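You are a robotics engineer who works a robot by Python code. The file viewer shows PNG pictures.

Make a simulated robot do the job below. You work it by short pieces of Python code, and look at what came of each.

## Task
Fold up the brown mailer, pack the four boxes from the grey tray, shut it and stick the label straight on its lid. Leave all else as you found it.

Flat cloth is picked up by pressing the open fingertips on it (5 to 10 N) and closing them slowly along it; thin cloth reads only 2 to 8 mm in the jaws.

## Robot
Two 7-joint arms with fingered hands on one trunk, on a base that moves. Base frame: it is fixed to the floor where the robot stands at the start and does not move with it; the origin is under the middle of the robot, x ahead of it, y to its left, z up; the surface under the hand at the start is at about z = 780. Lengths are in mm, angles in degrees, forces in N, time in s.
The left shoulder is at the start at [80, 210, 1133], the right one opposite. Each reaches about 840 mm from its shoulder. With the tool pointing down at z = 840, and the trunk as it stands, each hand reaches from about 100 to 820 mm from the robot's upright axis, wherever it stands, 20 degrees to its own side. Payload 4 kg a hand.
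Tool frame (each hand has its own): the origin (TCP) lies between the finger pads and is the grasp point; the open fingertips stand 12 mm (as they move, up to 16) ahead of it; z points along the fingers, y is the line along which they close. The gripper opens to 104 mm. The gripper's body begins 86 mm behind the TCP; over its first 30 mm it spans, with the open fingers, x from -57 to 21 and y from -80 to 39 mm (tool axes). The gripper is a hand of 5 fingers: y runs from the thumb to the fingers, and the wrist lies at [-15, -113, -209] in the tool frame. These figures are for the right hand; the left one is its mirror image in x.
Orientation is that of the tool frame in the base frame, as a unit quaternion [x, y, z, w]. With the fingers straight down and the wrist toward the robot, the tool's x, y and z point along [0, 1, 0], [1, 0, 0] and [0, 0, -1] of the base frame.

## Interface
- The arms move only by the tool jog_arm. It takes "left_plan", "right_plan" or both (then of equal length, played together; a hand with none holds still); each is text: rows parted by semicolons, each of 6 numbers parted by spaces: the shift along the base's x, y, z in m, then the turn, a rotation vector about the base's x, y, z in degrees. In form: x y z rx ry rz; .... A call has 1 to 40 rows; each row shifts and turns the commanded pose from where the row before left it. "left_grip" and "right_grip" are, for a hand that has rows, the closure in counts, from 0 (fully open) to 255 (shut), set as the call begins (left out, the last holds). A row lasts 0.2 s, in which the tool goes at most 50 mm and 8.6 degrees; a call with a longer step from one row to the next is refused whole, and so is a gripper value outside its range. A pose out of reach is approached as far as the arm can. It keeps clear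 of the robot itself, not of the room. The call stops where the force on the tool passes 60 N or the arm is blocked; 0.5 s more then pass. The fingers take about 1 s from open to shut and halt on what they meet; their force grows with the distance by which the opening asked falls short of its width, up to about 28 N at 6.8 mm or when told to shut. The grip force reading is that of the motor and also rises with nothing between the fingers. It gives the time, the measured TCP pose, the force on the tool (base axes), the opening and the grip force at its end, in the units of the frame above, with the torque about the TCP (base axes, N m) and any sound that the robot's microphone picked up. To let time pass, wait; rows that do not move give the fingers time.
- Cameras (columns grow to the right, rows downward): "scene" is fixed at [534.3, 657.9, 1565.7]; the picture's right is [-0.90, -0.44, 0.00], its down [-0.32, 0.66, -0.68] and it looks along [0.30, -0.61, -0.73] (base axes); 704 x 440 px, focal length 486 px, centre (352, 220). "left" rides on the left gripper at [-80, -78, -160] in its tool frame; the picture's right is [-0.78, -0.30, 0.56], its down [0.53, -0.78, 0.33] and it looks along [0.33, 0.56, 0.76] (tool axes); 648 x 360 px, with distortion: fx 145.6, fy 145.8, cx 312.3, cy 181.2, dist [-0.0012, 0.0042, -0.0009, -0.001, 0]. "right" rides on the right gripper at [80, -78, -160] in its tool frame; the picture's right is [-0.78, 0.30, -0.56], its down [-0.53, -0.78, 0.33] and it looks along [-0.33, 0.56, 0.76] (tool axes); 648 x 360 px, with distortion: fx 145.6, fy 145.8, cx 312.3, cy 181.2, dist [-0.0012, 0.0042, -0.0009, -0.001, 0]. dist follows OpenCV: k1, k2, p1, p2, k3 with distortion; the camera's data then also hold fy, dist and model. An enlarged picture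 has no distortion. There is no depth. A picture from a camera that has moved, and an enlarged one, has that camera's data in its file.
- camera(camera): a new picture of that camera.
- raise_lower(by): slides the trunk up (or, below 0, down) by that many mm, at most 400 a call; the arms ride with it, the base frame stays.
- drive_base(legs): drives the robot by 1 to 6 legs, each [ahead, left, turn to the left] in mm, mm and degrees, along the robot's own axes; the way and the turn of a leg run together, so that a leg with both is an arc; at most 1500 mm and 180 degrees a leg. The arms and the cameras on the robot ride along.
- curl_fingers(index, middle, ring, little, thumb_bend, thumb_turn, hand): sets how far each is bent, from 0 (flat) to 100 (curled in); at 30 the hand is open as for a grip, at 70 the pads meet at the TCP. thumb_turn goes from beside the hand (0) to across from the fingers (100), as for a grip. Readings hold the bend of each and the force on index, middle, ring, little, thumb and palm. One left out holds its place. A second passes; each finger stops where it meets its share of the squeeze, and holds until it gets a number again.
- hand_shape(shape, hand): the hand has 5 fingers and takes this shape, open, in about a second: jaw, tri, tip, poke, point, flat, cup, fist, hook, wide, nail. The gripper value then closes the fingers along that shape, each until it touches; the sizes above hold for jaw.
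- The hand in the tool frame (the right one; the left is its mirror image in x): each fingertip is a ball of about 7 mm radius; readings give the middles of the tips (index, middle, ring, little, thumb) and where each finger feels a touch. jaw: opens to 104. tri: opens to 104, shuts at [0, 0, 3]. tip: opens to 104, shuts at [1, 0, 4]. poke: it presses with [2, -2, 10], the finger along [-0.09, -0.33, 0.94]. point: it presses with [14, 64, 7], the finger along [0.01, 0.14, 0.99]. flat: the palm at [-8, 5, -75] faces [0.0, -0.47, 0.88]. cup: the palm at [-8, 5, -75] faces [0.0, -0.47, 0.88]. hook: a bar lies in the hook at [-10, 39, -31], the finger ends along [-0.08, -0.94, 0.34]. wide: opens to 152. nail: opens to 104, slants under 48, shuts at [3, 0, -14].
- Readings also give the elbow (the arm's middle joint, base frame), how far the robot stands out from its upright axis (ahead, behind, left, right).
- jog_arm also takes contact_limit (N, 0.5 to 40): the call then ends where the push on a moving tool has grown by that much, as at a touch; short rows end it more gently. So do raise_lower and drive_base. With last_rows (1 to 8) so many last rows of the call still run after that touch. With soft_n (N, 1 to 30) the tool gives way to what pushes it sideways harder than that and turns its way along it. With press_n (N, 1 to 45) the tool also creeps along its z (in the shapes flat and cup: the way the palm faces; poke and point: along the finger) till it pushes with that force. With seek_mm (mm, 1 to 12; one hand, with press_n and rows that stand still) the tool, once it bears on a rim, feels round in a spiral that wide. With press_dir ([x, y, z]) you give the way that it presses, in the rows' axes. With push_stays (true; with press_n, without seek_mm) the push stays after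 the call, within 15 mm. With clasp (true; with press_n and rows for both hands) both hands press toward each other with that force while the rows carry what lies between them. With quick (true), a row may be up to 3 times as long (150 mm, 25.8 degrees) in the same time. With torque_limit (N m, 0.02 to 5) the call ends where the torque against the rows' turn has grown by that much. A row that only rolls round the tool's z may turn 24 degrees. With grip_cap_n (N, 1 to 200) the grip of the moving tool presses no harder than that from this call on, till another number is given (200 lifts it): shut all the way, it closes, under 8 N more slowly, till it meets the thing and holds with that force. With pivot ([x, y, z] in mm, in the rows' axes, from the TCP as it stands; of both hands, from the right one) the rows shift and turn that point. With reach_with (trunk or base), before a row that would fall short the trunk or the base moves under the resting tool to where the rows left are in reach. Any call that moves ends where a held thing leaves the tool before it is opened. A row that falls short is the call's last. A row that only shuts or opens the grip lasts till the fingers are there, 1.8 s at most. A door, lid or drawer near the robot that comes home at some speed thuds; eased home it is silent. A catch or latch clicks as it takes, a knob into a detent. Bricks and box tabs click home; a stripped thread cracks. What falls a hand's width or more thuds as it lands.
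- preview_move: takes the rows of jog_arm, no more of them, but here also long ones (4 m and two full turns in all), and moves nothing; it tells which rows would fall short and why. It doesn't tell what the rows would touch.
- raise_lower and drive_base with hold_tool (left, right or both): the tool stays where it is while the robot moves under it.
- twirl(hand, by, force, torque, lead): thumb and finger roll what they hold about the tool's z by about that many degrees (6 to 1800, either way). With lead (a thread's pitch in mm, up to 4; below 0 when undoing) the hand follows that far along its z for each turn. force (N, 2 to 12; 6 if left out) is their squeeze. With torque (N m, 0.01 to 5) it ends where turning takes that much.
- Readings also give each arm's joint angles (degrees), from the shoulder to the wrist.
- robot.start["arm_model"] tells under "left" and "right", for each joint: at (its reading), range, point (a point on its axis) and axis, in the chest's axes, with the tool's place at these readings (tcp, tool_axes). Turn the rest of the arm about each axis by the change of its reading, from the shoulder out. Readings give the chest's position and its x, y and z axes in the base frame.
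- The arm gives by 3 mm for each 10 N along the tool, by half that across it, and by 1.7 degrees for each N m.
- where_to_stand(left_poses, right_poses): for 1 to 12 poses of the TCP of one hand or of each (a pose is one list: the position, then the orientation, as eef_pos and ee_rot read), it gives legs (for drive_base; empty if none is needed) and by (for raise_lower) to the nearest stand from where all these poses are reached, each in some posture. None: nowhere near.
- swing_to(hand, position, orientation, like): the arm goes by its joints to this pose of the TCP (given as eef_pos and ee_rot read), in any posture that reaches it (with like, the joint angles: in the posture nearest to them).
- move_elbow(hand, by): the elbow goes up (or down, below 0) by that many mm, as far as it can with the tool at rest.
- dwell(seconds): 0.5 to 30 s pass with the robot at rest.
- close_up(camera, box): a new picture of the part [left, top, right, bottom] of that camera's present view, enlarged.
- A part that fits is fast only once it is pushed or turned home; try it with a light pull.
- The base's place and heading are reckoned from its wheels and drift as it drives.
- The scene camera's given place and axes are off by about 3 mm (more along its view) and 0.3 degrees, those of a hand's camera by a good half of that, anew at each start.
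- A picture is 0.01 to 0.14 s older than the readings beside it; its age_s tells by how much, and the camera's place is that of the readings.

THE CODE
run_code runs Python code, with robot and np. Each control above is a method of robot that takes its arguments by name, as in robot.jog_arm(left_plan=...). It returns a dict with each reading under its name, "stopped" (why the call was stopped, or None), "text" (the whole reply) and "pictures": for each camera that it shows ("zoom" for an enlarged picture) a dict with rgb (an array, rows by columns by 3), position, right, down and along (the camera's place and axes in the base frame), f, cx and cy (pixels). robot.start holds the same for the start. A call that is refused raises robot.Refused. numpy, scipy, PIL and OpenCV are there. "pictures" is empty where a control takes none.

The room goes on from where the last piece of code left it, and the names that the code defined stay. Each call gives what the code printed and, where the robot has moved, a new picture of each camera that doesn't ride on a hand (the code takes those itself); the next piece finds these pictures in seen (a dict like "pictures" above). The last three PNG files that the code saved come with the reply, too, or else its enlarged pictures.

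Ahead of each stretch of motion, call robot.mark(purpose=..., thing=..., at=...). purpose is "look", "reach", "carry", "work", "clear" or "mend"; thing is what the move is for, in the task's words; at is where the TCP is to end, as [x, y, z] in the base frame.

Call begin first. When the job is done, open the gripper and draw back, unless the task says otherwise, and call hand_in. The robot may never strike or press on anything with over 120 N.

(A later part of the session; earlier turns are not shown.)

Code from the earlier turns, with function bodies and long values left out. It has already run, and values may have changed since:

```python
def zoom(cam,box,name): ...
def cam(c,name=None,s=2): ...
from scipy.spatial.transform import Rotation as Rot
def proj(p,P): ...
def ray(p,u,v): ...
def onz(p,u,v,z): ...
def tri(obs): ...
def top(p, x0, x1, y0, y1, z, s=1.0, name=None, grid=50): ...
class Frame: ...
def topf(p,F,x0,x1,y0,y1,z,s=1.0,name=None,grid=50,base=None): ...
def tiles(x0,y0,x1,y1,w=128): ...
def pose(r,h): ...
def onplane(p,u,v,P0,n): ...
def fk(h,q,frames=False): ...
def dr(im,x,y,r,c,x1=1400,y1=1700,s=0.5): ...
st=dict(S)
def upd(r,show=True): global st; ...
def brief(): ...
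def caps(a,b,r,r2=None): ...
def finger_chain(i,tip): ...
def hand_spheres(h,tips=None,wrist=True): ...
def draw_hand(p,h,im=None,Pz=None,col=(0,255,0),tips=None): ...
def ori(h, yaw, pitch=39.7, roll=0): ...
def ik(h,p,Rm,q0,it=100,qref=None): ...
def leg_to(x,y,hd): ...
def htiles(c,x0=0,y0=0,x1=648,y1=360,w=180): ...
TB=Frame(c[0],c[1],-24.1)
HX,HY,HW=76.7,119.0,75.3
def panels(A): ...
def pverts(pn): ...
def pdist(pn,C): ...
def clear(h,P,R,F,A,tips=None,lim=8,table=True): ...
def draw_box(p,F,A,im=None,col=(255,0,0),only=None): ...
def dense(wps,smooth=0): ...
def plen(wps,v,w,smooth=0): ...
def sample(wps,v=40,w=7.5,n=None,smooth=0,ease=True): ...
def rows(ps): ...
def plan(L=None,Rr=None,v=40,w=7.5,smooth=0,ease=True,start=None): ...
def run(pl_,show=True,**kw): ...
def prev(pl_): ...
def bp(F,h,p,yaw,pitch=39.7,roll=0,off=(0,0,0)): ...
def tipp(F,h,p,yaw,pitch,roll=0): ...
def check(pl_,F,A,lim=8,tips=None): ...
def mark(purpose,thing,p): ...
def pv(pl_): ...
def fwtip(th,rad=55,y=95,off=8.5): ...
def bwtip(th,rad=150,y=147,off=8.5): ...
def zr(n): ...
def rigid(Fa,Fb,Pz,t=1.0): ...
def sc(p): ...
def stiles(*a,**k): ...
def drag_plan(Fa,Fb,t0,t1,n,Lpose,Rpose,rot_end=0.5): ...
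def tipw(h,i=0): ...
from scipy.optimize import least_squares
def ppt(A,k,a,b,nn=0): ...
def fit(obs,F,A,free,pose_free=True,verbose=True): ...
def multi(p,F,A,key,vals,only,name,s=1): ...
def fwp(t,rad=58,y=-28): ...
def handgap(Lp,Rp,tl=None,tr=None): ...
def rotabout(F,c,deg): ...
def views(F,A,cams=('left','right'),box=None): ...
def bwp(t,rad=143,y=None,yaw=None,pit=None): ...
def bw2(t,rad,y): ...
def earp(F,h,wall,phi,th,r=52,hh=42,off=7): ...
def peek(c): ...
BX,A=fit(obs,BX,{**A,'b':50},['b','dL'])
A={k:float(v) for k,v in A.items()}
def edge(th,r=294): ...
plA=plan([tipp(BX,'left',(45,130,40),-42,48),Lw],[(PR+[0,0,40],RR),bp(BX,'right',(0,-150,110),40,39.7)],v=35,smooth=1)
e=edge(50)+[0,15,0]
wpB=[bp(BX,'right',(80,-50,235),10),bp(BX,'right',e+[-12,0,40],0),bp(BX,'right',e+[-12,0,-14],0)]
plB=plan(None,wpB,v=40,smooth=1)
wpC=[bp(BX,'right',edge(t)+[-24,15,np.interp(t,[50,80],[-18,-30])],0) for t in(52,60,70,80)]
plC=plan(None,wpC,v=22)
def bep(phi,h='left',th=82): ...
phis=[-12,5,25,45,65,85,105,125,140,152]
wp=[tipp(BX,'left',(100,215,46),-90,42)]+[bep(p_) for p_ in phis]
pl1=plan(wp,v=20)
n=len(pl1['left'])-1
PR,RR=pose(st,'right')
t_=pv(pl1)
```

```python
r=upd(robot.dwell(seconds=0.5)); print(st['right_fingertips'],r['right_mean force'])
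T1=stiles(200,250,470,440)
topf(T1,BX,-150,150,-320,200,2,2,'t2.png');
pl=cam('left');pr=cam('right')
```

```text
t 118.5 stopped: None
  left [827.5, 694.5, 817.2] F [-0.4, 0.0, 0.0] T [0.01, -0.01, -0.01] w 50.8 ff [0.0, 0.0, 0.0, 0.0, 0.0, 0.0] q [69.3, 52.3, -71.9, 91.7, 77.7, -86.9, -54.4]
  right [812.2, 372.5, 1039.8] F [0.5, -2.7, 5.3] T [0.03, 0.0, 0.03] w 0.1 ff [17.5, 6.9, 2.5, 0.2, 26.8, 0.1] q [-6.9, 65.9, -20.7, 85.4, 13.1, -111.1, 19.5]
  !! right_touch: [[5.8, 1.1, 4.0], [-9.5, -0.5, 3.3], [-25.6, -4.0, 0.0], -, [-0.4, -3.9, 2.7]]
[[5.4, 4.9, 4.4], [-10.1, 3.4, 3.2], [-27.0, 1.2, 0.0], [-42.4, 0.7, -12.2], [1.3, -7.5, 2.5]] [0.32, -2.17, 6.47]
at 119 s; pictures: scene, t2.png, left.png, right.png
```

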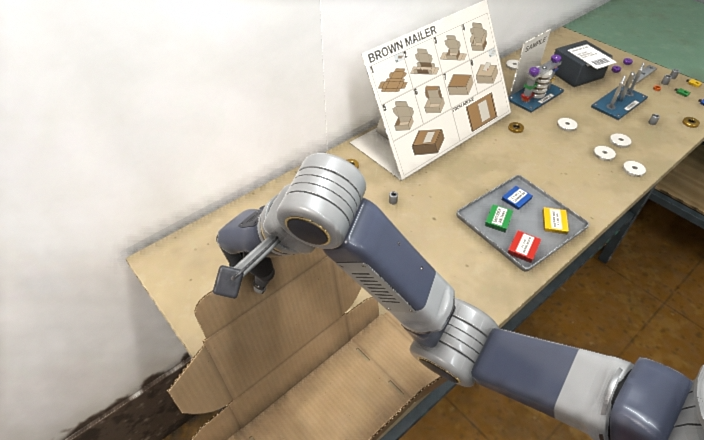

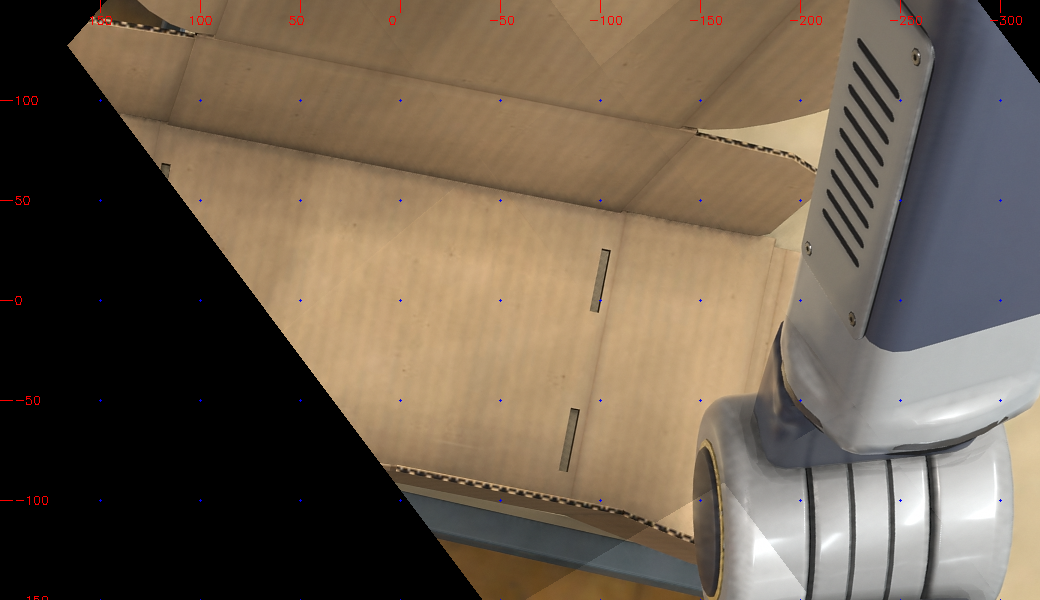

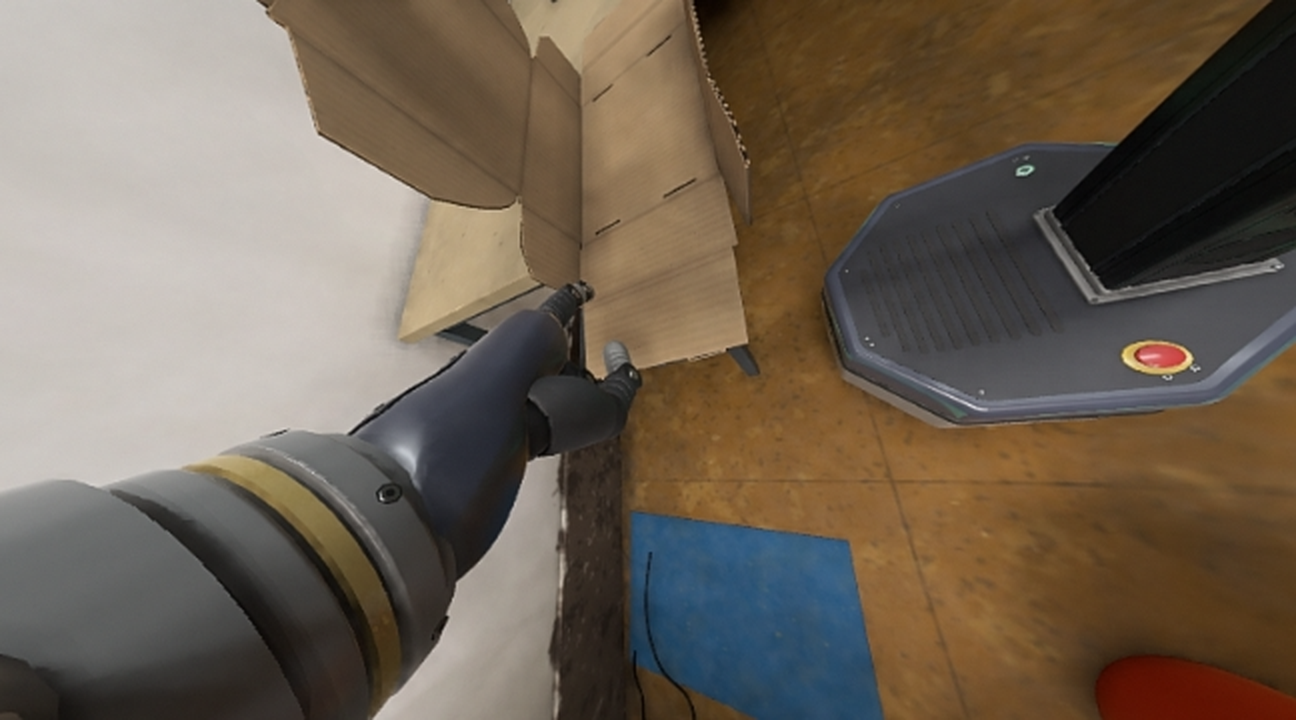

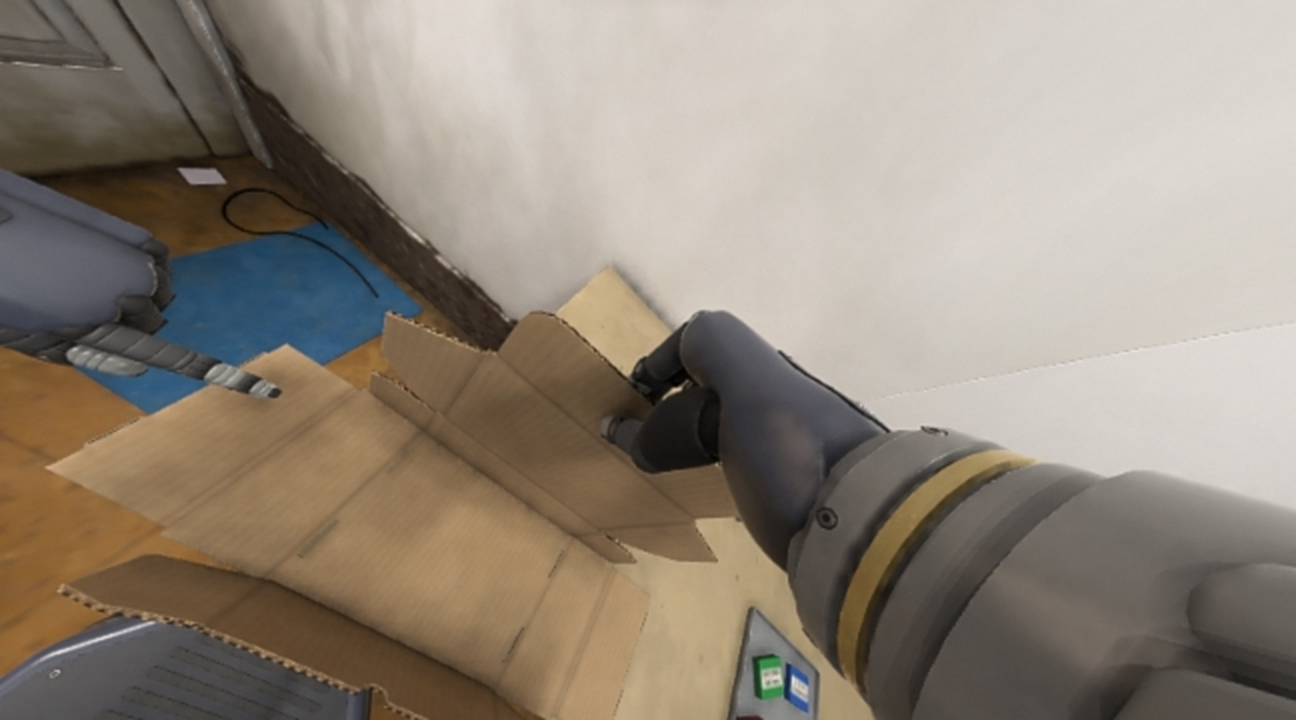

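```python
c=BX.w([-8.5,17.9,0]); BXs=Frame(c[0],c[1],BX.deg-11.05)
def O(p,lst,s=2): return [(p,u/s,v/s,k,a,b) for (u,v,k,a,b) in lst]
obs=O(pl,[(608,227,'base',40.5,112.2),(680,188,'base',-40.5,112.2),(603,93,'base',40.5,-112.2),(659,45,'base',-40.5,-112.2),(748,346,'inL',72.7,-71),(517,200,'b',75.3,115.5),(533,55,'b',75.3,-115.5),(320,133,'dL',65.5,120),(437,202,'dL',65.5,65)])+O(pr,[(288,343,'inL',72.7,71),(46,468,'inL',72.7,-71),(408,450,'base',40.5,112.2),(318,538,'base',-40.5,112.2),(557,560,'base',40.5,-112.2),(513,645,'base',-40.5,-112.2),(497,351,'lid',150,107.5),(386,312,'dL',65.5,120),(58,587,'feL',72,58),(371,373,'beL',72,58)])
BX,A=fit(obs,BXs,A,['b','lid','dL','feL','beL','sL']); A={k:float(v) for k,v in A.items()}
print(TB.l(BX.o).round(),BX.deg,BX.l(pose(st,'right')[0]).round(1),BX.l(tipw('left')).round())
V=views(BX,A,('left','right'))
```

```text
shift [0.1 1.  0.1] {'b': np.float64(79.6), 'lid': np.float64(3.3), 'dL': np.float64(7.3), 'feL': np.float64(-11.9), 'beL': np.float64(3.7), 'sL': np.float64(-0.7)} res mm [ 0.1  0.3 -0.5  1.1  1.   0.7  0.3  3.4 -1.3 -3.5  2.2  2.4  0.8  1.2
  0.8 -2.1 -1.2 -3.3  0.4 -0.7  1.4 -2.  -7.9 10.3  3.2 -2.6 -1.7  3.2
  0.6 -3.4 -3.6 -1.7  3.2 -1.5  0.4  0.5 -0.7 -0.9]
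[  74. -115.    0.] -22.638439261243438 [111.4  18.  259.8] [ 25. 226.  54.]
at 119 s; pictures: left.png, right.png
```

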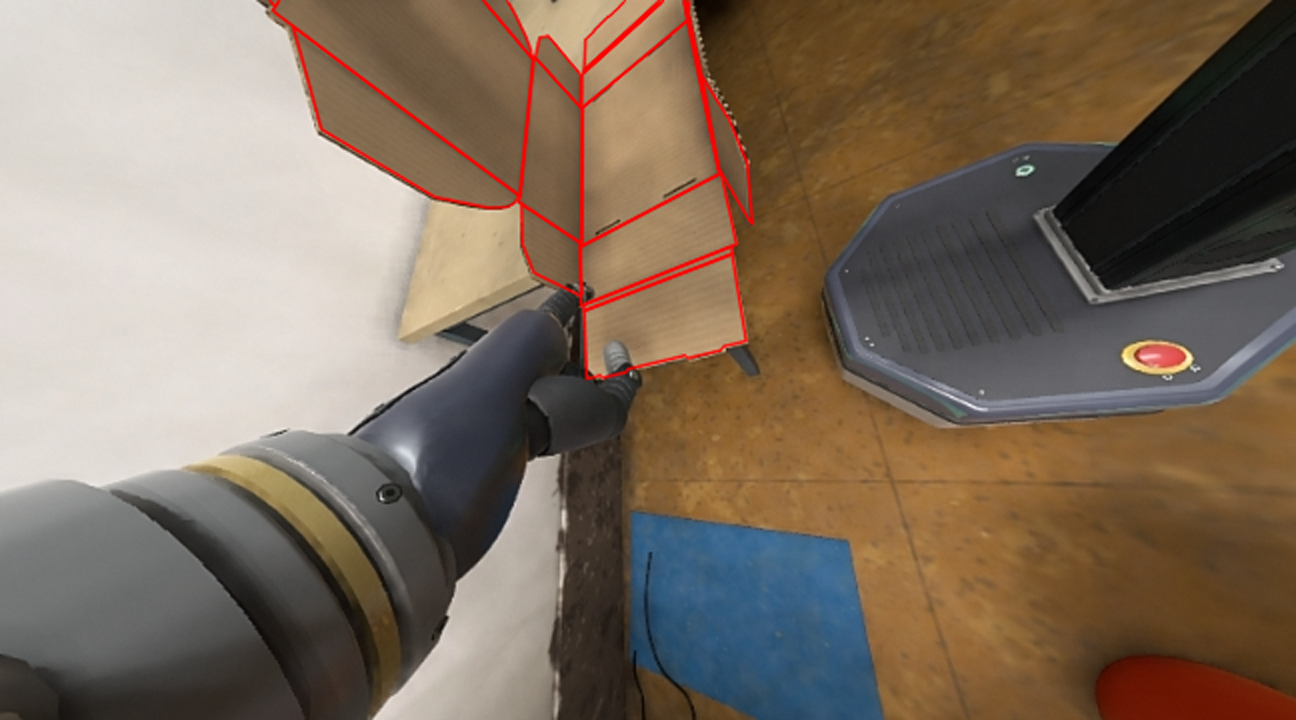

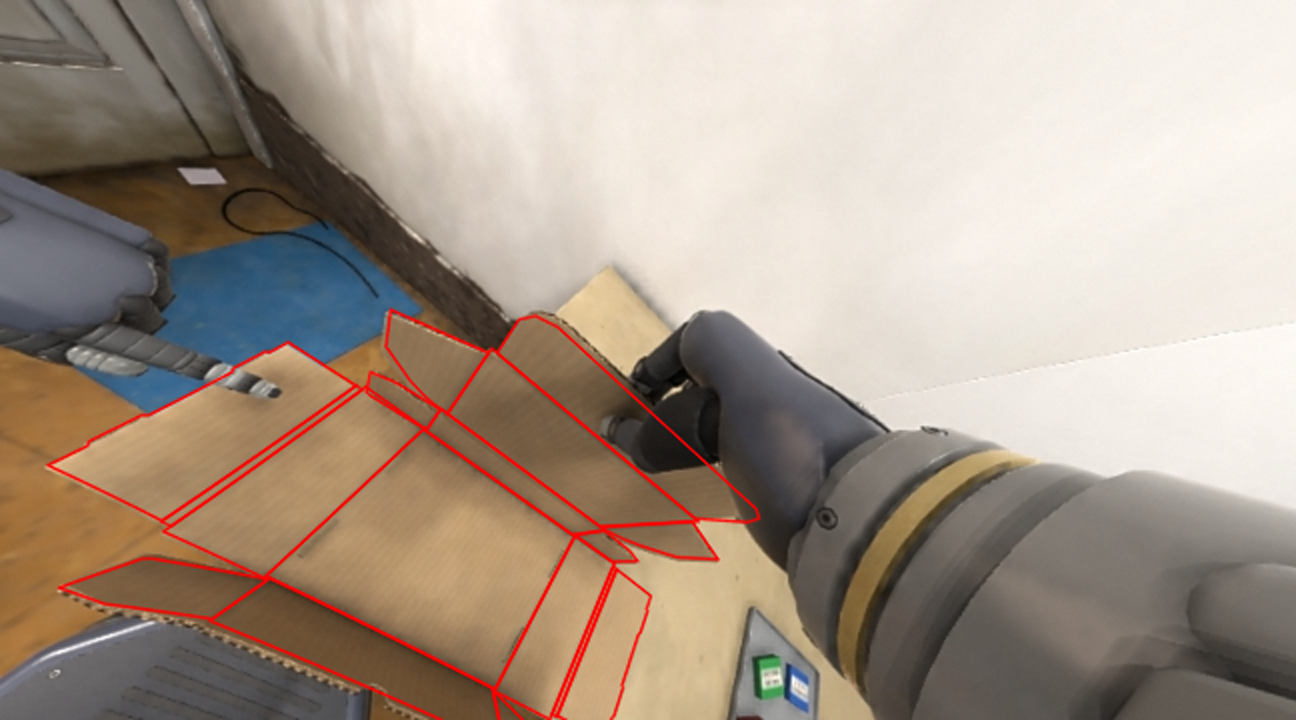

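```python
A.update(sL=0,beL=0,tuck=8)
phis=[-14,5,25,45,65,85,105,125,140,152]
wp=[tipp(BX,'left',(80,222,48),-88,42),tipp(BX,'left',(102,200,44),-90,42)]+[bep(p_,th=np.interp(p_,[0,90,150],[82,80,77])) for p_ in phis]
pl1=plan(wp,v=20); n=len(pl1['left'])-1; PR,RR=pose(st,'right')
check({'left':pl1['left'][:7]},BX,A,lim=4)
t_=pv(pl1); print(n,t_, handgap(bep(152),(PR,RR)))
if 'every row' in t_:
    mark('work','brown mailer: left back ear',wp[-1][0]); r=run(pl1)
    print(BX.l(tipw('left')).round(1))
    V=views(BX,{**A,'beL':148,'b':78},('left','right'))
```

```text
18 every row is in reach (154, np.str_('wrist'), np.str_('cam'))
left err [-0.3  2.6 -3. ] [0.7 0.1 0.1]
t 122.6 stopped: None
  left [780.3, 547.8, 815.1] F [0.0, 10.4, -4.2] T [-0.06, 0.02, 0.07] w 54.6 ff [8.9, 1.2, 0.0, 0.1, 0.6, 4.5] q [47.3, 52.3, -76.8, 98.6, 60.3, -78.4, -15.0]
  right [812.5, 369.1, 1041.4] F [0.2, -10.0, 10.6] T [-0.21, 0.22, 0.17] w 0.1 ff [20.3, 6.0, 5.3, 2.9, 33.3, 0.1] q [-6.6, 66.4, -20.7, 85.1, 13.1, -111.5, 18.9]
  !! left_touch: [[-9.4, 63.4, -62.9], [10.0, 39.0, -84.8], -, -, [-23.3, 18.5, -28.5]]
  !! right_touch: [[7.5, 0.9, 4.6], [-10.4, -0.6, 3.0], [-26.5, -2.9, 0.0], [-41.9, -1.9, -12.3], [-2.2, -3.5, 3.3]]
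[56.6 72.6 47.9]
at 123 s; pictures: scene, left.png, right.png
```

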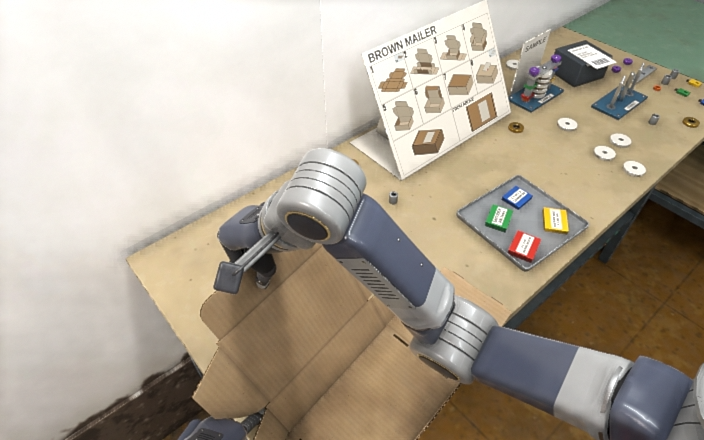

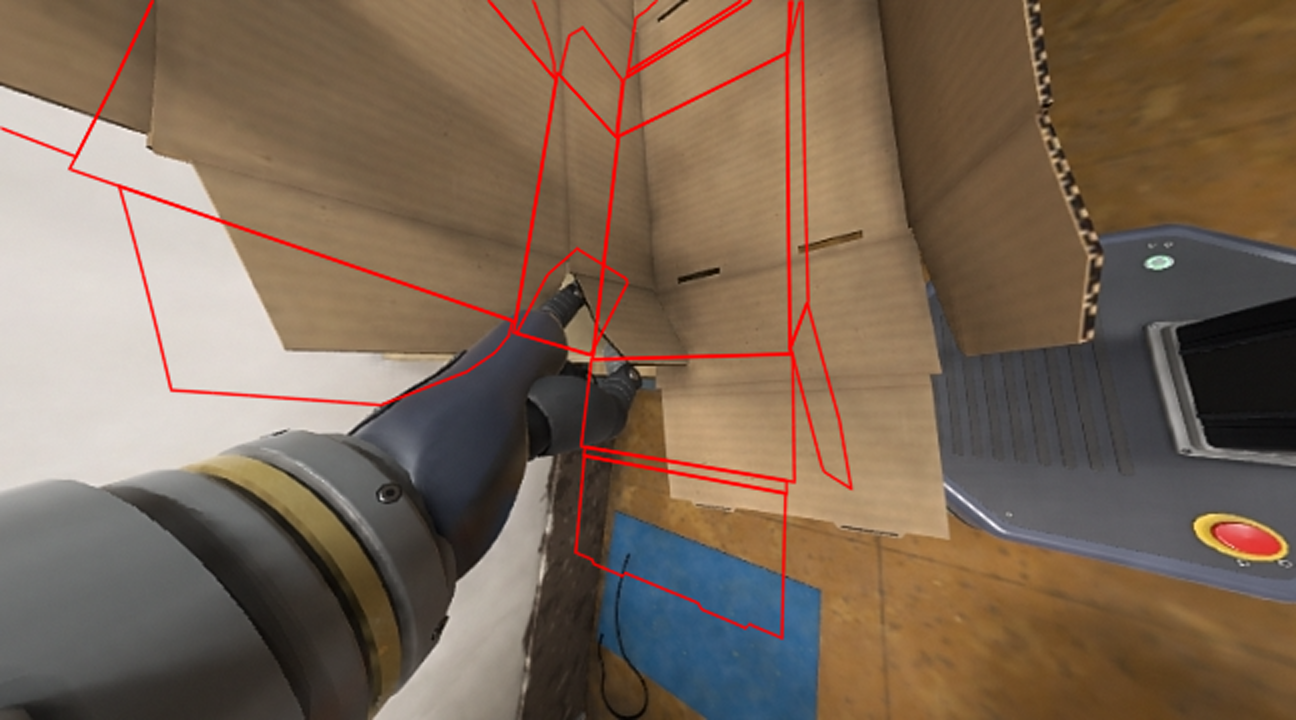

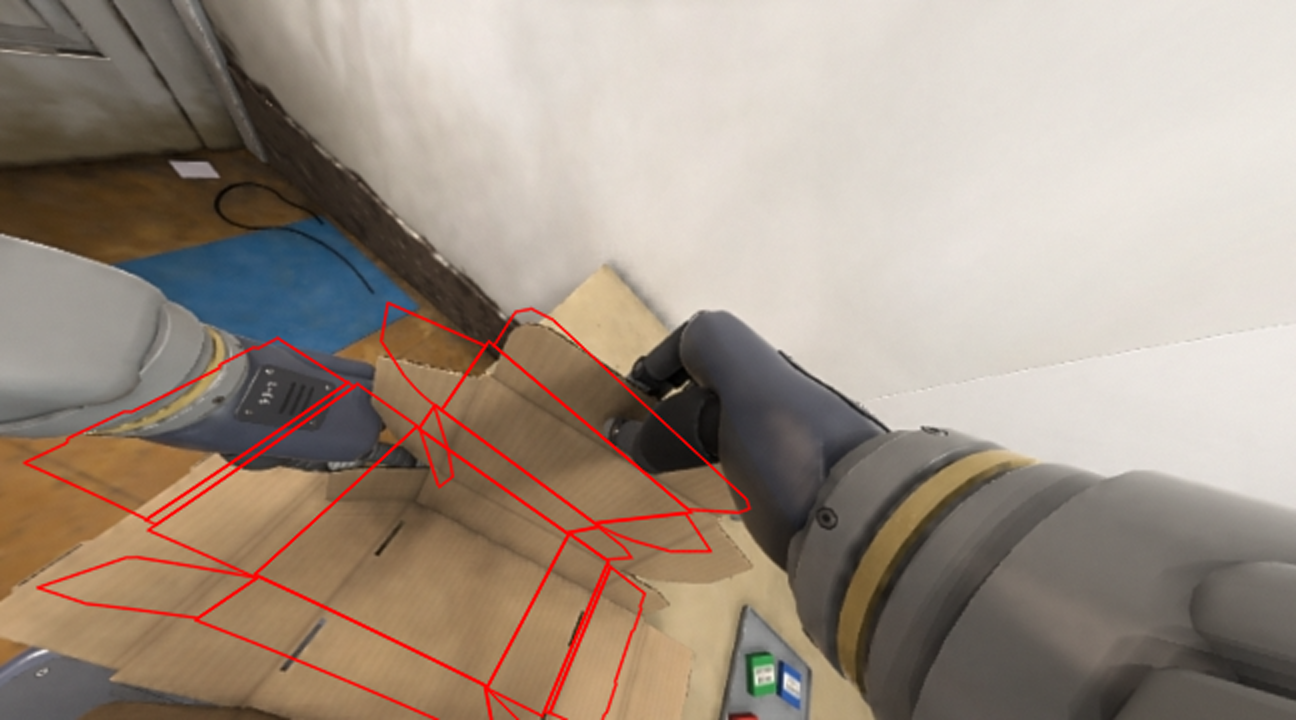

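```python
PL,RL=pose(st,'left')
pl1=plan([(PL+BX.wv([8,40,0]),RL),(PL+BX.wv([15,100,5]),RL)],v=25,smooth=1); print(pv(pl1))
mark('mend','brown mailer',pl1['left'][-1][0]); r=run(pl1)
T1=stiles(200,250,500,440)
topf(T1,BX,-200,150,-340,200,2,2,'t2.png');
pl=cam('left');pr=cam('right')
```

```text
every row is in reach
left err [-23.4 -48.1   1.4] [-0.3 -0.2  0.1]
t 123.9 stopped: stopped in row 5 (left hand): the held thing left the tool; the commanded pose is now the measured one
  left [809.2, 586.2, 821.5] F [0.0, 0.8, 0.2] T [0.0, 0.0, 0.02] w 52.7 ff [0.0, 0.0, 0.0, 0.1, 0.7, 0.0] q [52.8, 52.9, -74.0, 96.4, 64.4, -80.3, -23.6]
  right [811.7, 373.3, 1036.7] F [0.2, -0.7, -0.6] T [0.1, 0.06, 0.04] w 0.1 ff [18.9, 4.3, 3.9, 2.0, 29.4, 0.1] q [-6.9, 65.6, -20.5, 85.2, 13.5, -111.2, 19.4]
  !! left_touch: [-, -, -, -, [-17.3, 36.8, -19.1]]
  !! right_touch: [[6.9, 0.4, 3.9], [-10.2, -2.4, 2.4], [-25.8, -3.0, -0.9], [-42.5, -2.7, -12.8], [-0.6, -3.1, 3.1]]
at 124 s; pictures: scene, t2.png, left.png, right.png
```

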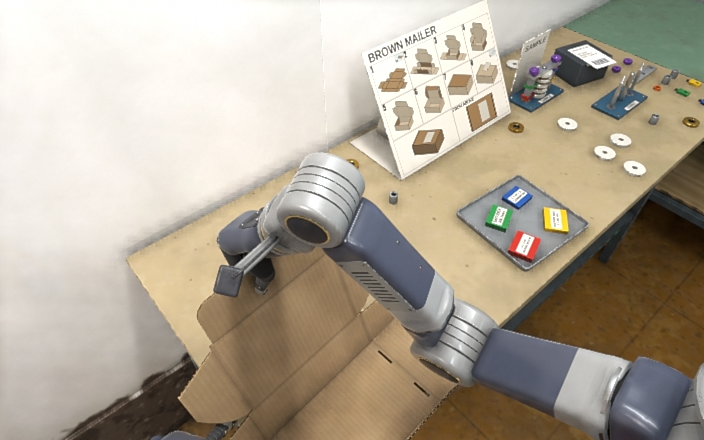

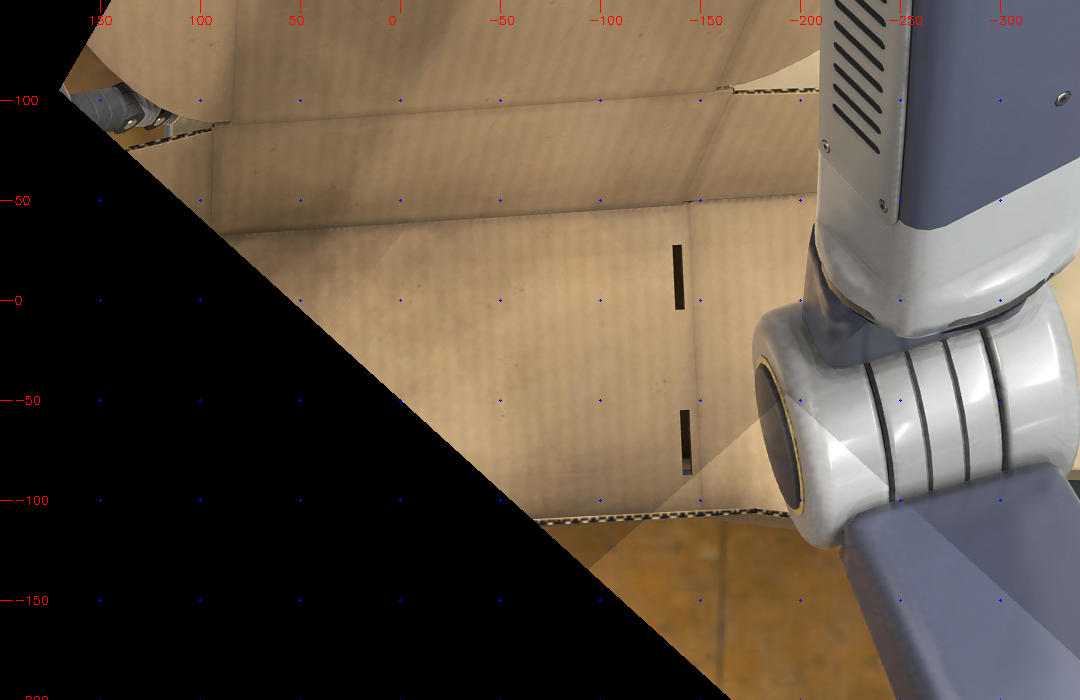

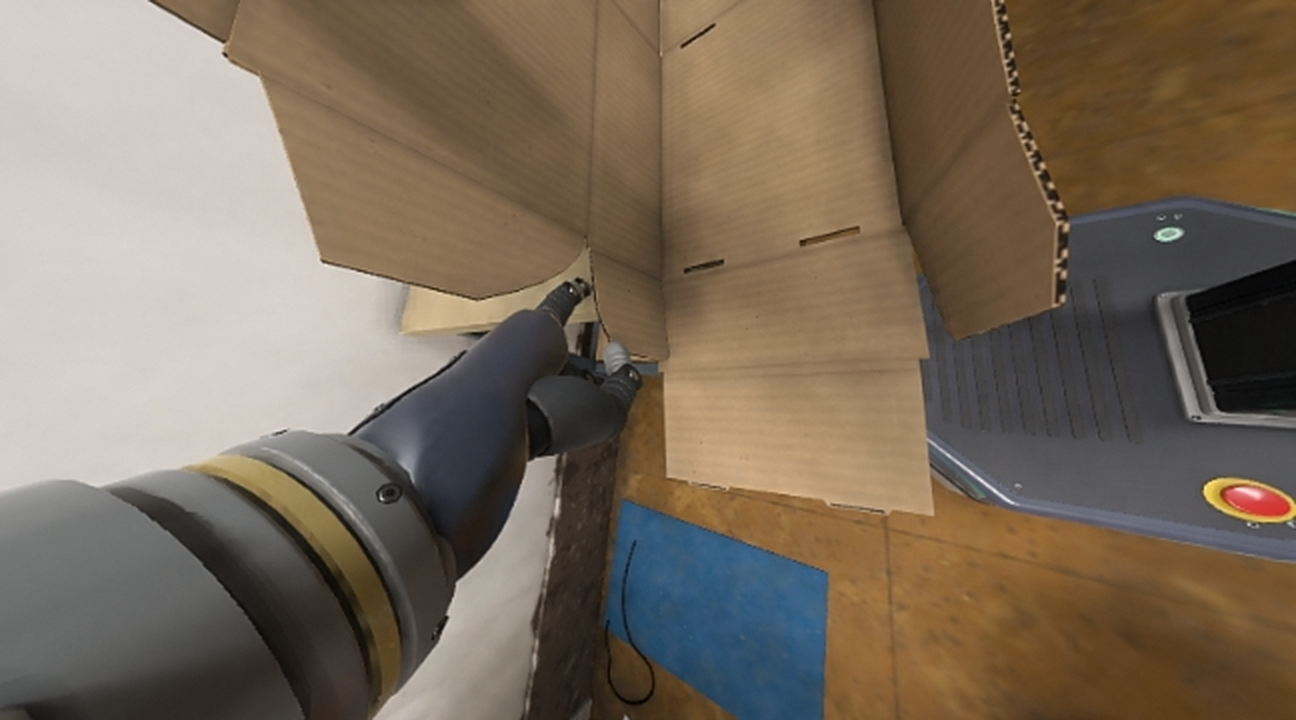

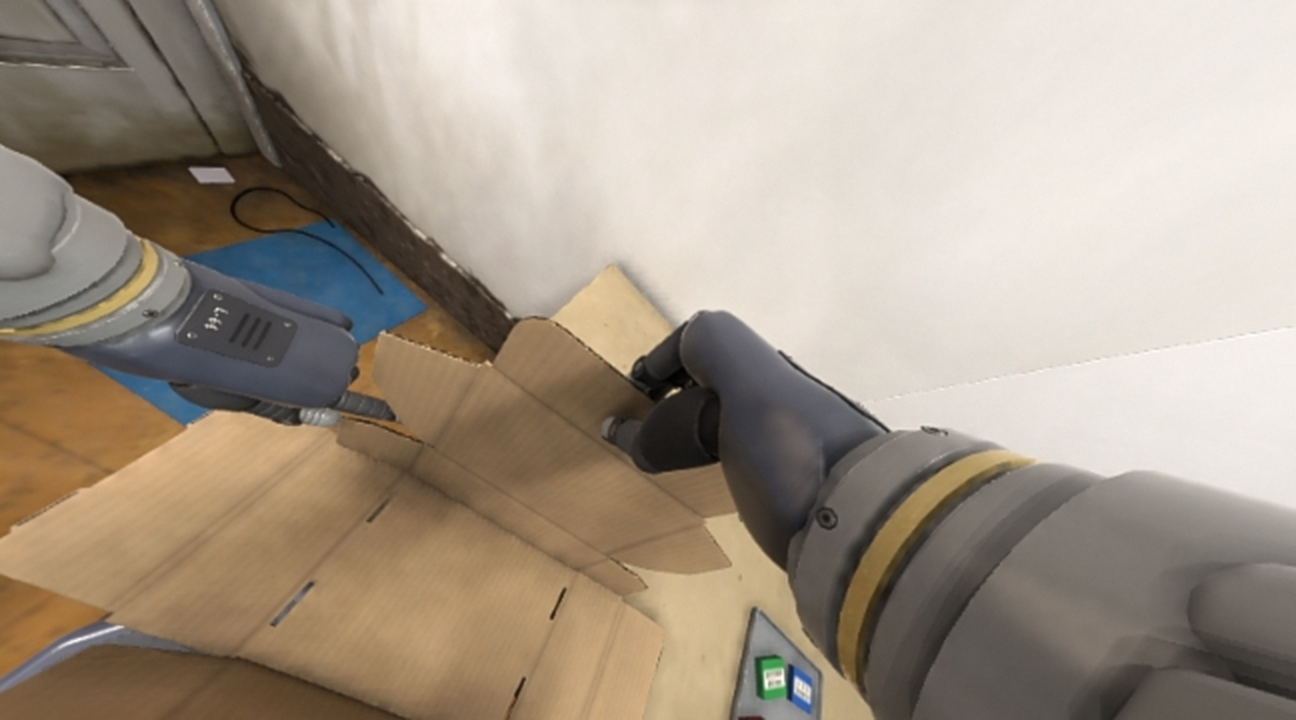

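```python
def frame6(F,x):
    G=Frame(0,0,0); G.o=F.w(x[:3]); G.R=F.R@Rot.from_euler('xyz',x[3:6],degrees=True).as_matrix(); G.deg=F.deg+x[5]; return G
def fit6(obs,F,A,free):
    def unpack(x): return frame6(F,x),{**A,**{k:float(x[6+i]) for i,k in enumerate(free)}}
    def res(x):
        F2,A2=unpack(x); out=[]
        for p,u,v,k,a,b in obs:
            W=F2.w(ppt(A2,k,a,b)); out+=list((proj(p,W)-[u,v])*((W-p['position'])@p['along'])/p['f'])
        return np.array(out)
    s=least_squares(res,np.r_[np.zeros(6),[A[k] for k in free]].astype(float),loss='soft_l1',f_scale=2)
    F2,A2=unpack(s.x); print('pose',s.x[:6].round(1),{k:round(A2[k],1) for k in free},'res',s.fun.round(0)); return F2,A2
obs=O(pl,[(704,266,'base',40.5,112.2),(830,236,'base',-40.5,112.2),(698,35,'base',40.5,-112.2),(934,516,'inL',72.7,-71),(667,478,'inL',72.7,71),(928,359,'sL',75.3,-78),(590,250,'b',75.3,115.5),(323,262,'dL',65.5,120),(478,299,'dL',65.5,65),(225,55,'lid',150,107.5),(1060,306,'feL',72,58),(1013,97,'f',75.3,115.5)])+O(pr,[(212,411,'inL',72.7,71),(378,511,'base',40.5,112.2),(293,604,'base',-40.5,112.2),(558,604,'base',40.5,-112.2),(519,692,'base',-40.5,-112.2),(492,365,'lid',150,107.5),(380,333,'dL',65.5,120),(337,427,'beL',72,58),(732,568,'dR',65.5,120),(648,587,'beR',72,58)])
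G,A2=fit6(obs,BX,A,['b','lid','dL','feL','beL','sL','f'])
V=views(G,A2,('left','right'))
print([TB.l(G.w([x,y,0])).round() for x in(-HX,HX) for y in(HY,-HY)],G.l(pose(st,'right')[0]).round(1),G.l(tipw('left')).round())
```

```text
pose [-40.6 -23.2   5.9  -3.   -1.5   3.3] {'b': 67.4, 'lid': 4.7, 'dL': 3.8, 'feL': -9.0, 'beL': 14.3, 'sL': 2.0, 'f': 83.1} res [  1.   1.  -0.   2.   0.   6.   4.  -0.   1.   1.   1.  -1.  -2.  -1.
  -1.  -2.   1.   0.   1.  -1.  -0.  -1.   0.   1.  30. -18.   3.  -1.
   1.   2.   1.   0.  -3.   7.  -4.  -0.   1.  -0.  -3.  -2.   2.  -3.
   2.   1.]
[array([-52., -27.,  -2.]), array([ -32., -264.,   10.]), array([101., -15.,   2.]), array([ 120., -251.,   14.])] [159.7  19.8 248.2] [120. 136.  52.]
at 124 s; pictures: left.png, right.png
```

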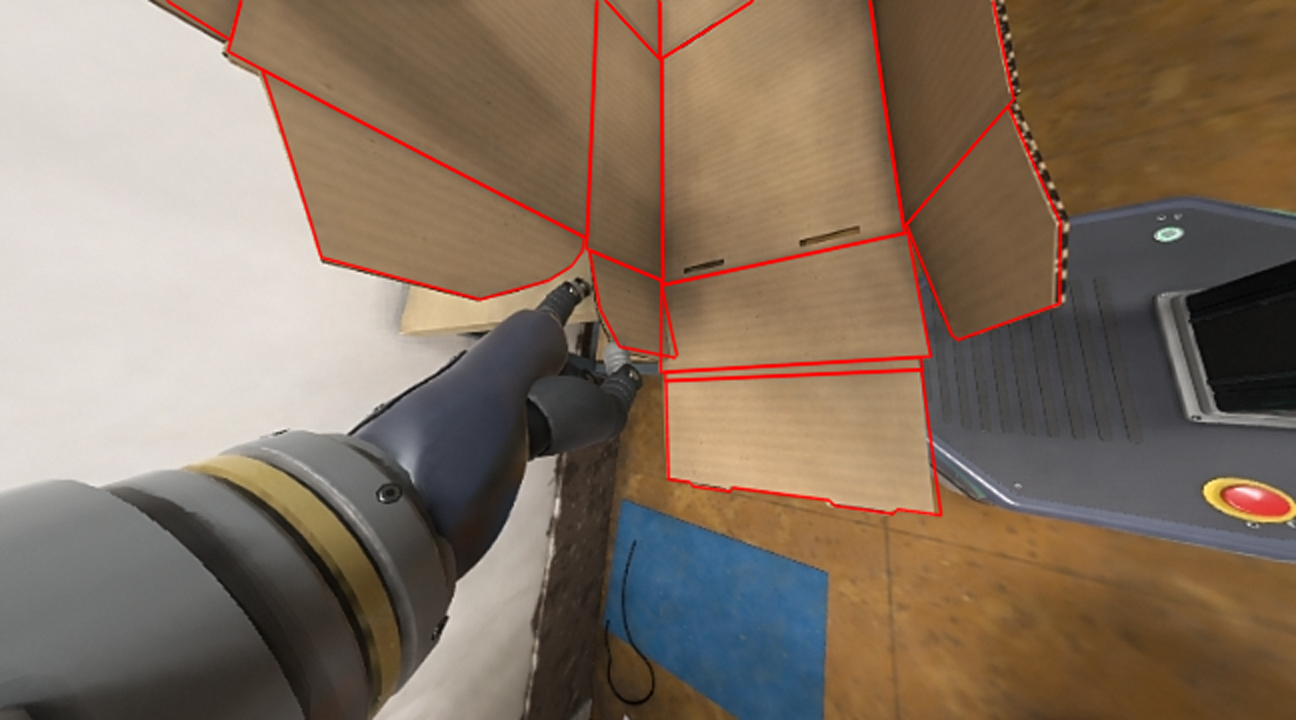

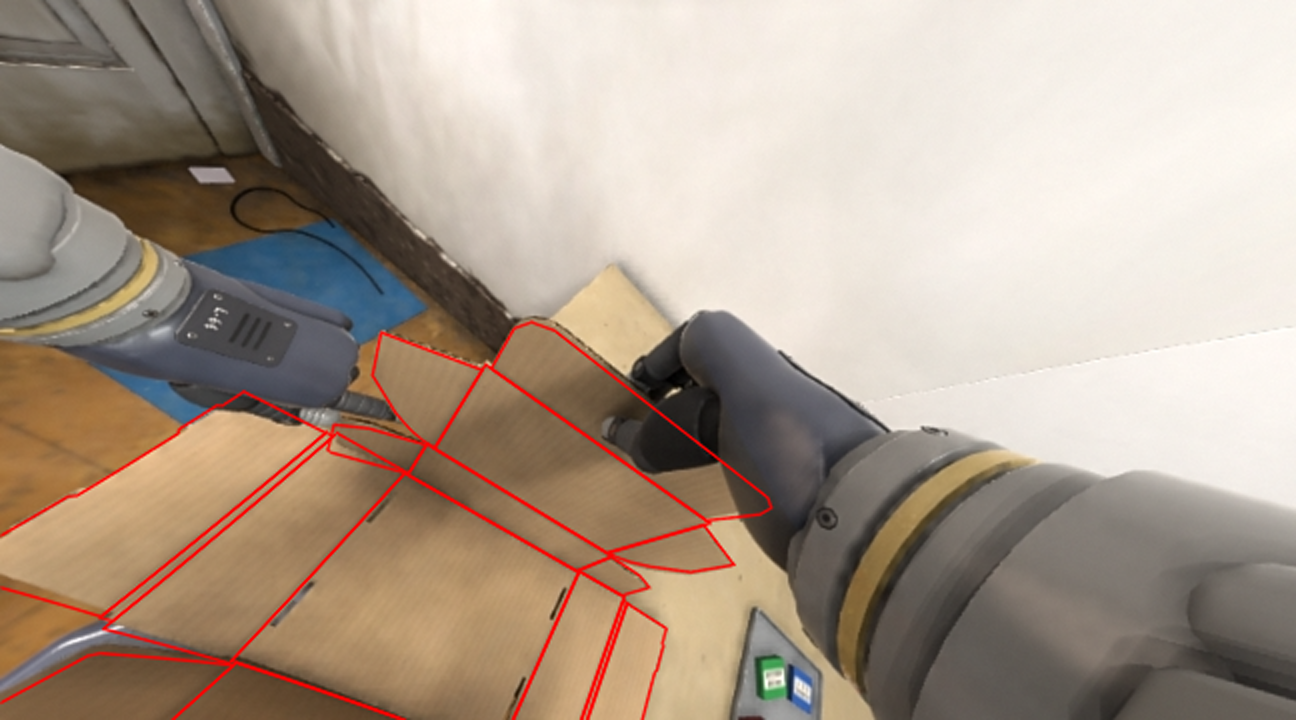

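```python
import inspect
brief()
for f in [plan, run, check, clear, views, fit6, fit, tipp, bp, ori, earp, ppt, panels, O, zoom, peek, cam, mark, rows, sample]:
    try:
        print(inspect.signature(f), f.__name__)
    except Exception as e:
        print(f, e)
print(A2)
print(type(G), G.__dict__)
```

```text
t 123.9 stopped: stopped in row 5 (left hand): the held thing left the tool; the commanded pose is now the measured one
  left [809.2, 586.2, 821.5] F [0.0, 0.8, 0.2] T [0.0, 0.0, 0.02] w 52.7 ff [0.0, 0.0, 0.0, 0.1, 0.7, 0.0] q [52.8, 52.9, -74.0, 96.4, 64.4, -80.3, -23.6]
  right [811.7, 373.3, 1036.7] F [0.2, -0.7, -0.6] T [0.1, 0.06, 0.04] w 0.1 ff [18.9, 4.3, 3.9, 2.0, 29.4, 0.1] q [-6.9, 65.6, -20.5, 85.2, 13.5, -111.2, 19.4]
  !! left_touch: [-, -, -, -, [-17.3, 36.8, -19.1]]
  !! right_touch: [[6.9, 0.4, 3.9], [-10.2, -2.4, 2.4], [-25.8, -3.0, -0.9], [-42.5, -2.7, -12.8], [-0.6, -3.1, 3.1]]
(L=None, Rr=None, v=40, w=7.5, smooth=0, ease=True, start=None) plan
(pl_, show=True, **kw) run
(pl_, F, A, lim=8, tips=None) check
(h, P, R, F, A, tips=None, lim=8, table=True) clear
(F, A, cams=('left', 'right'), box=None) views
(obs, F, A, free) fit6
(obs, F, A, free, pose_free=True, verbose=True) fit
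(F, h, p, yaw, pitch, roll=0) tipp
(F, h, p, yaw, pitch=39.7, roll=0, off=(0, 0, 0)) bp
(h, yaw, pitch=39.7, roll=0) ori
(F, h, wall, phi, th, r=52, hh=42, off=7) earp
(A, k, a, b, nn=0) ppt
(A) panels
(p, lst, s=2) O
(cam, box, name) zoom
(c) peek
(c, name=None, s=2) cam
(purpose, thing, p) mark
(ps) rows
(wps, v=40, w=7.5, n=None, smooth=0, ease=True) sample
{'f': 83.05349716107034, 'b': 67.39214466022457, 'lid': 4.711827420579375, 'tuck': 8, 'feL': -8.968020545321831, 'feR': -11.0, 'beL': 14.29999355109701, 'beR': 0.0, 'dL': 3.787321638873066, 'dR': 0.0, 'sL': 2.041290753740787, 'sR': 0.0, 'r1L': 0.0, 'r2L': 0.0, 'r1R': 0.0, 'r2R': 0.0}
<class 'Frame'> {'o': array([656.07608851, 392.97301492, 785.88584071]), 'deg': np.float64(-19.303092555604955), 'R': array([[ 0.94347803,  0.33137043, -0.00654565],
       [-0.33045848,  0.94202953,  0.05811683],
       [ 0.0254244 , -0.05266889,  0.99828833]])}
at 124 s; pictures: none, as the robot has not moved
```

```python
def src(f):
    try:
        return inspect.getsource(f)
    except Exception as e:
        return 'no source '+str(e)
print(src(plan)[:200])
import dis
views(G,A2)
p=cam('scene')
```

```text
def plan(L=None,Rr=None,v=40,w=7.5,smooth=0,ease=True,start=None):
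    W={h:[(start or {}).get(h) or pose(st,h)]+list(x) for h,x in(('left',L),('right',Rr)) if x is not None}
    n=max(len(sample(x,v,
at 124 s; pictures: left.png, right.png, scene.png
```

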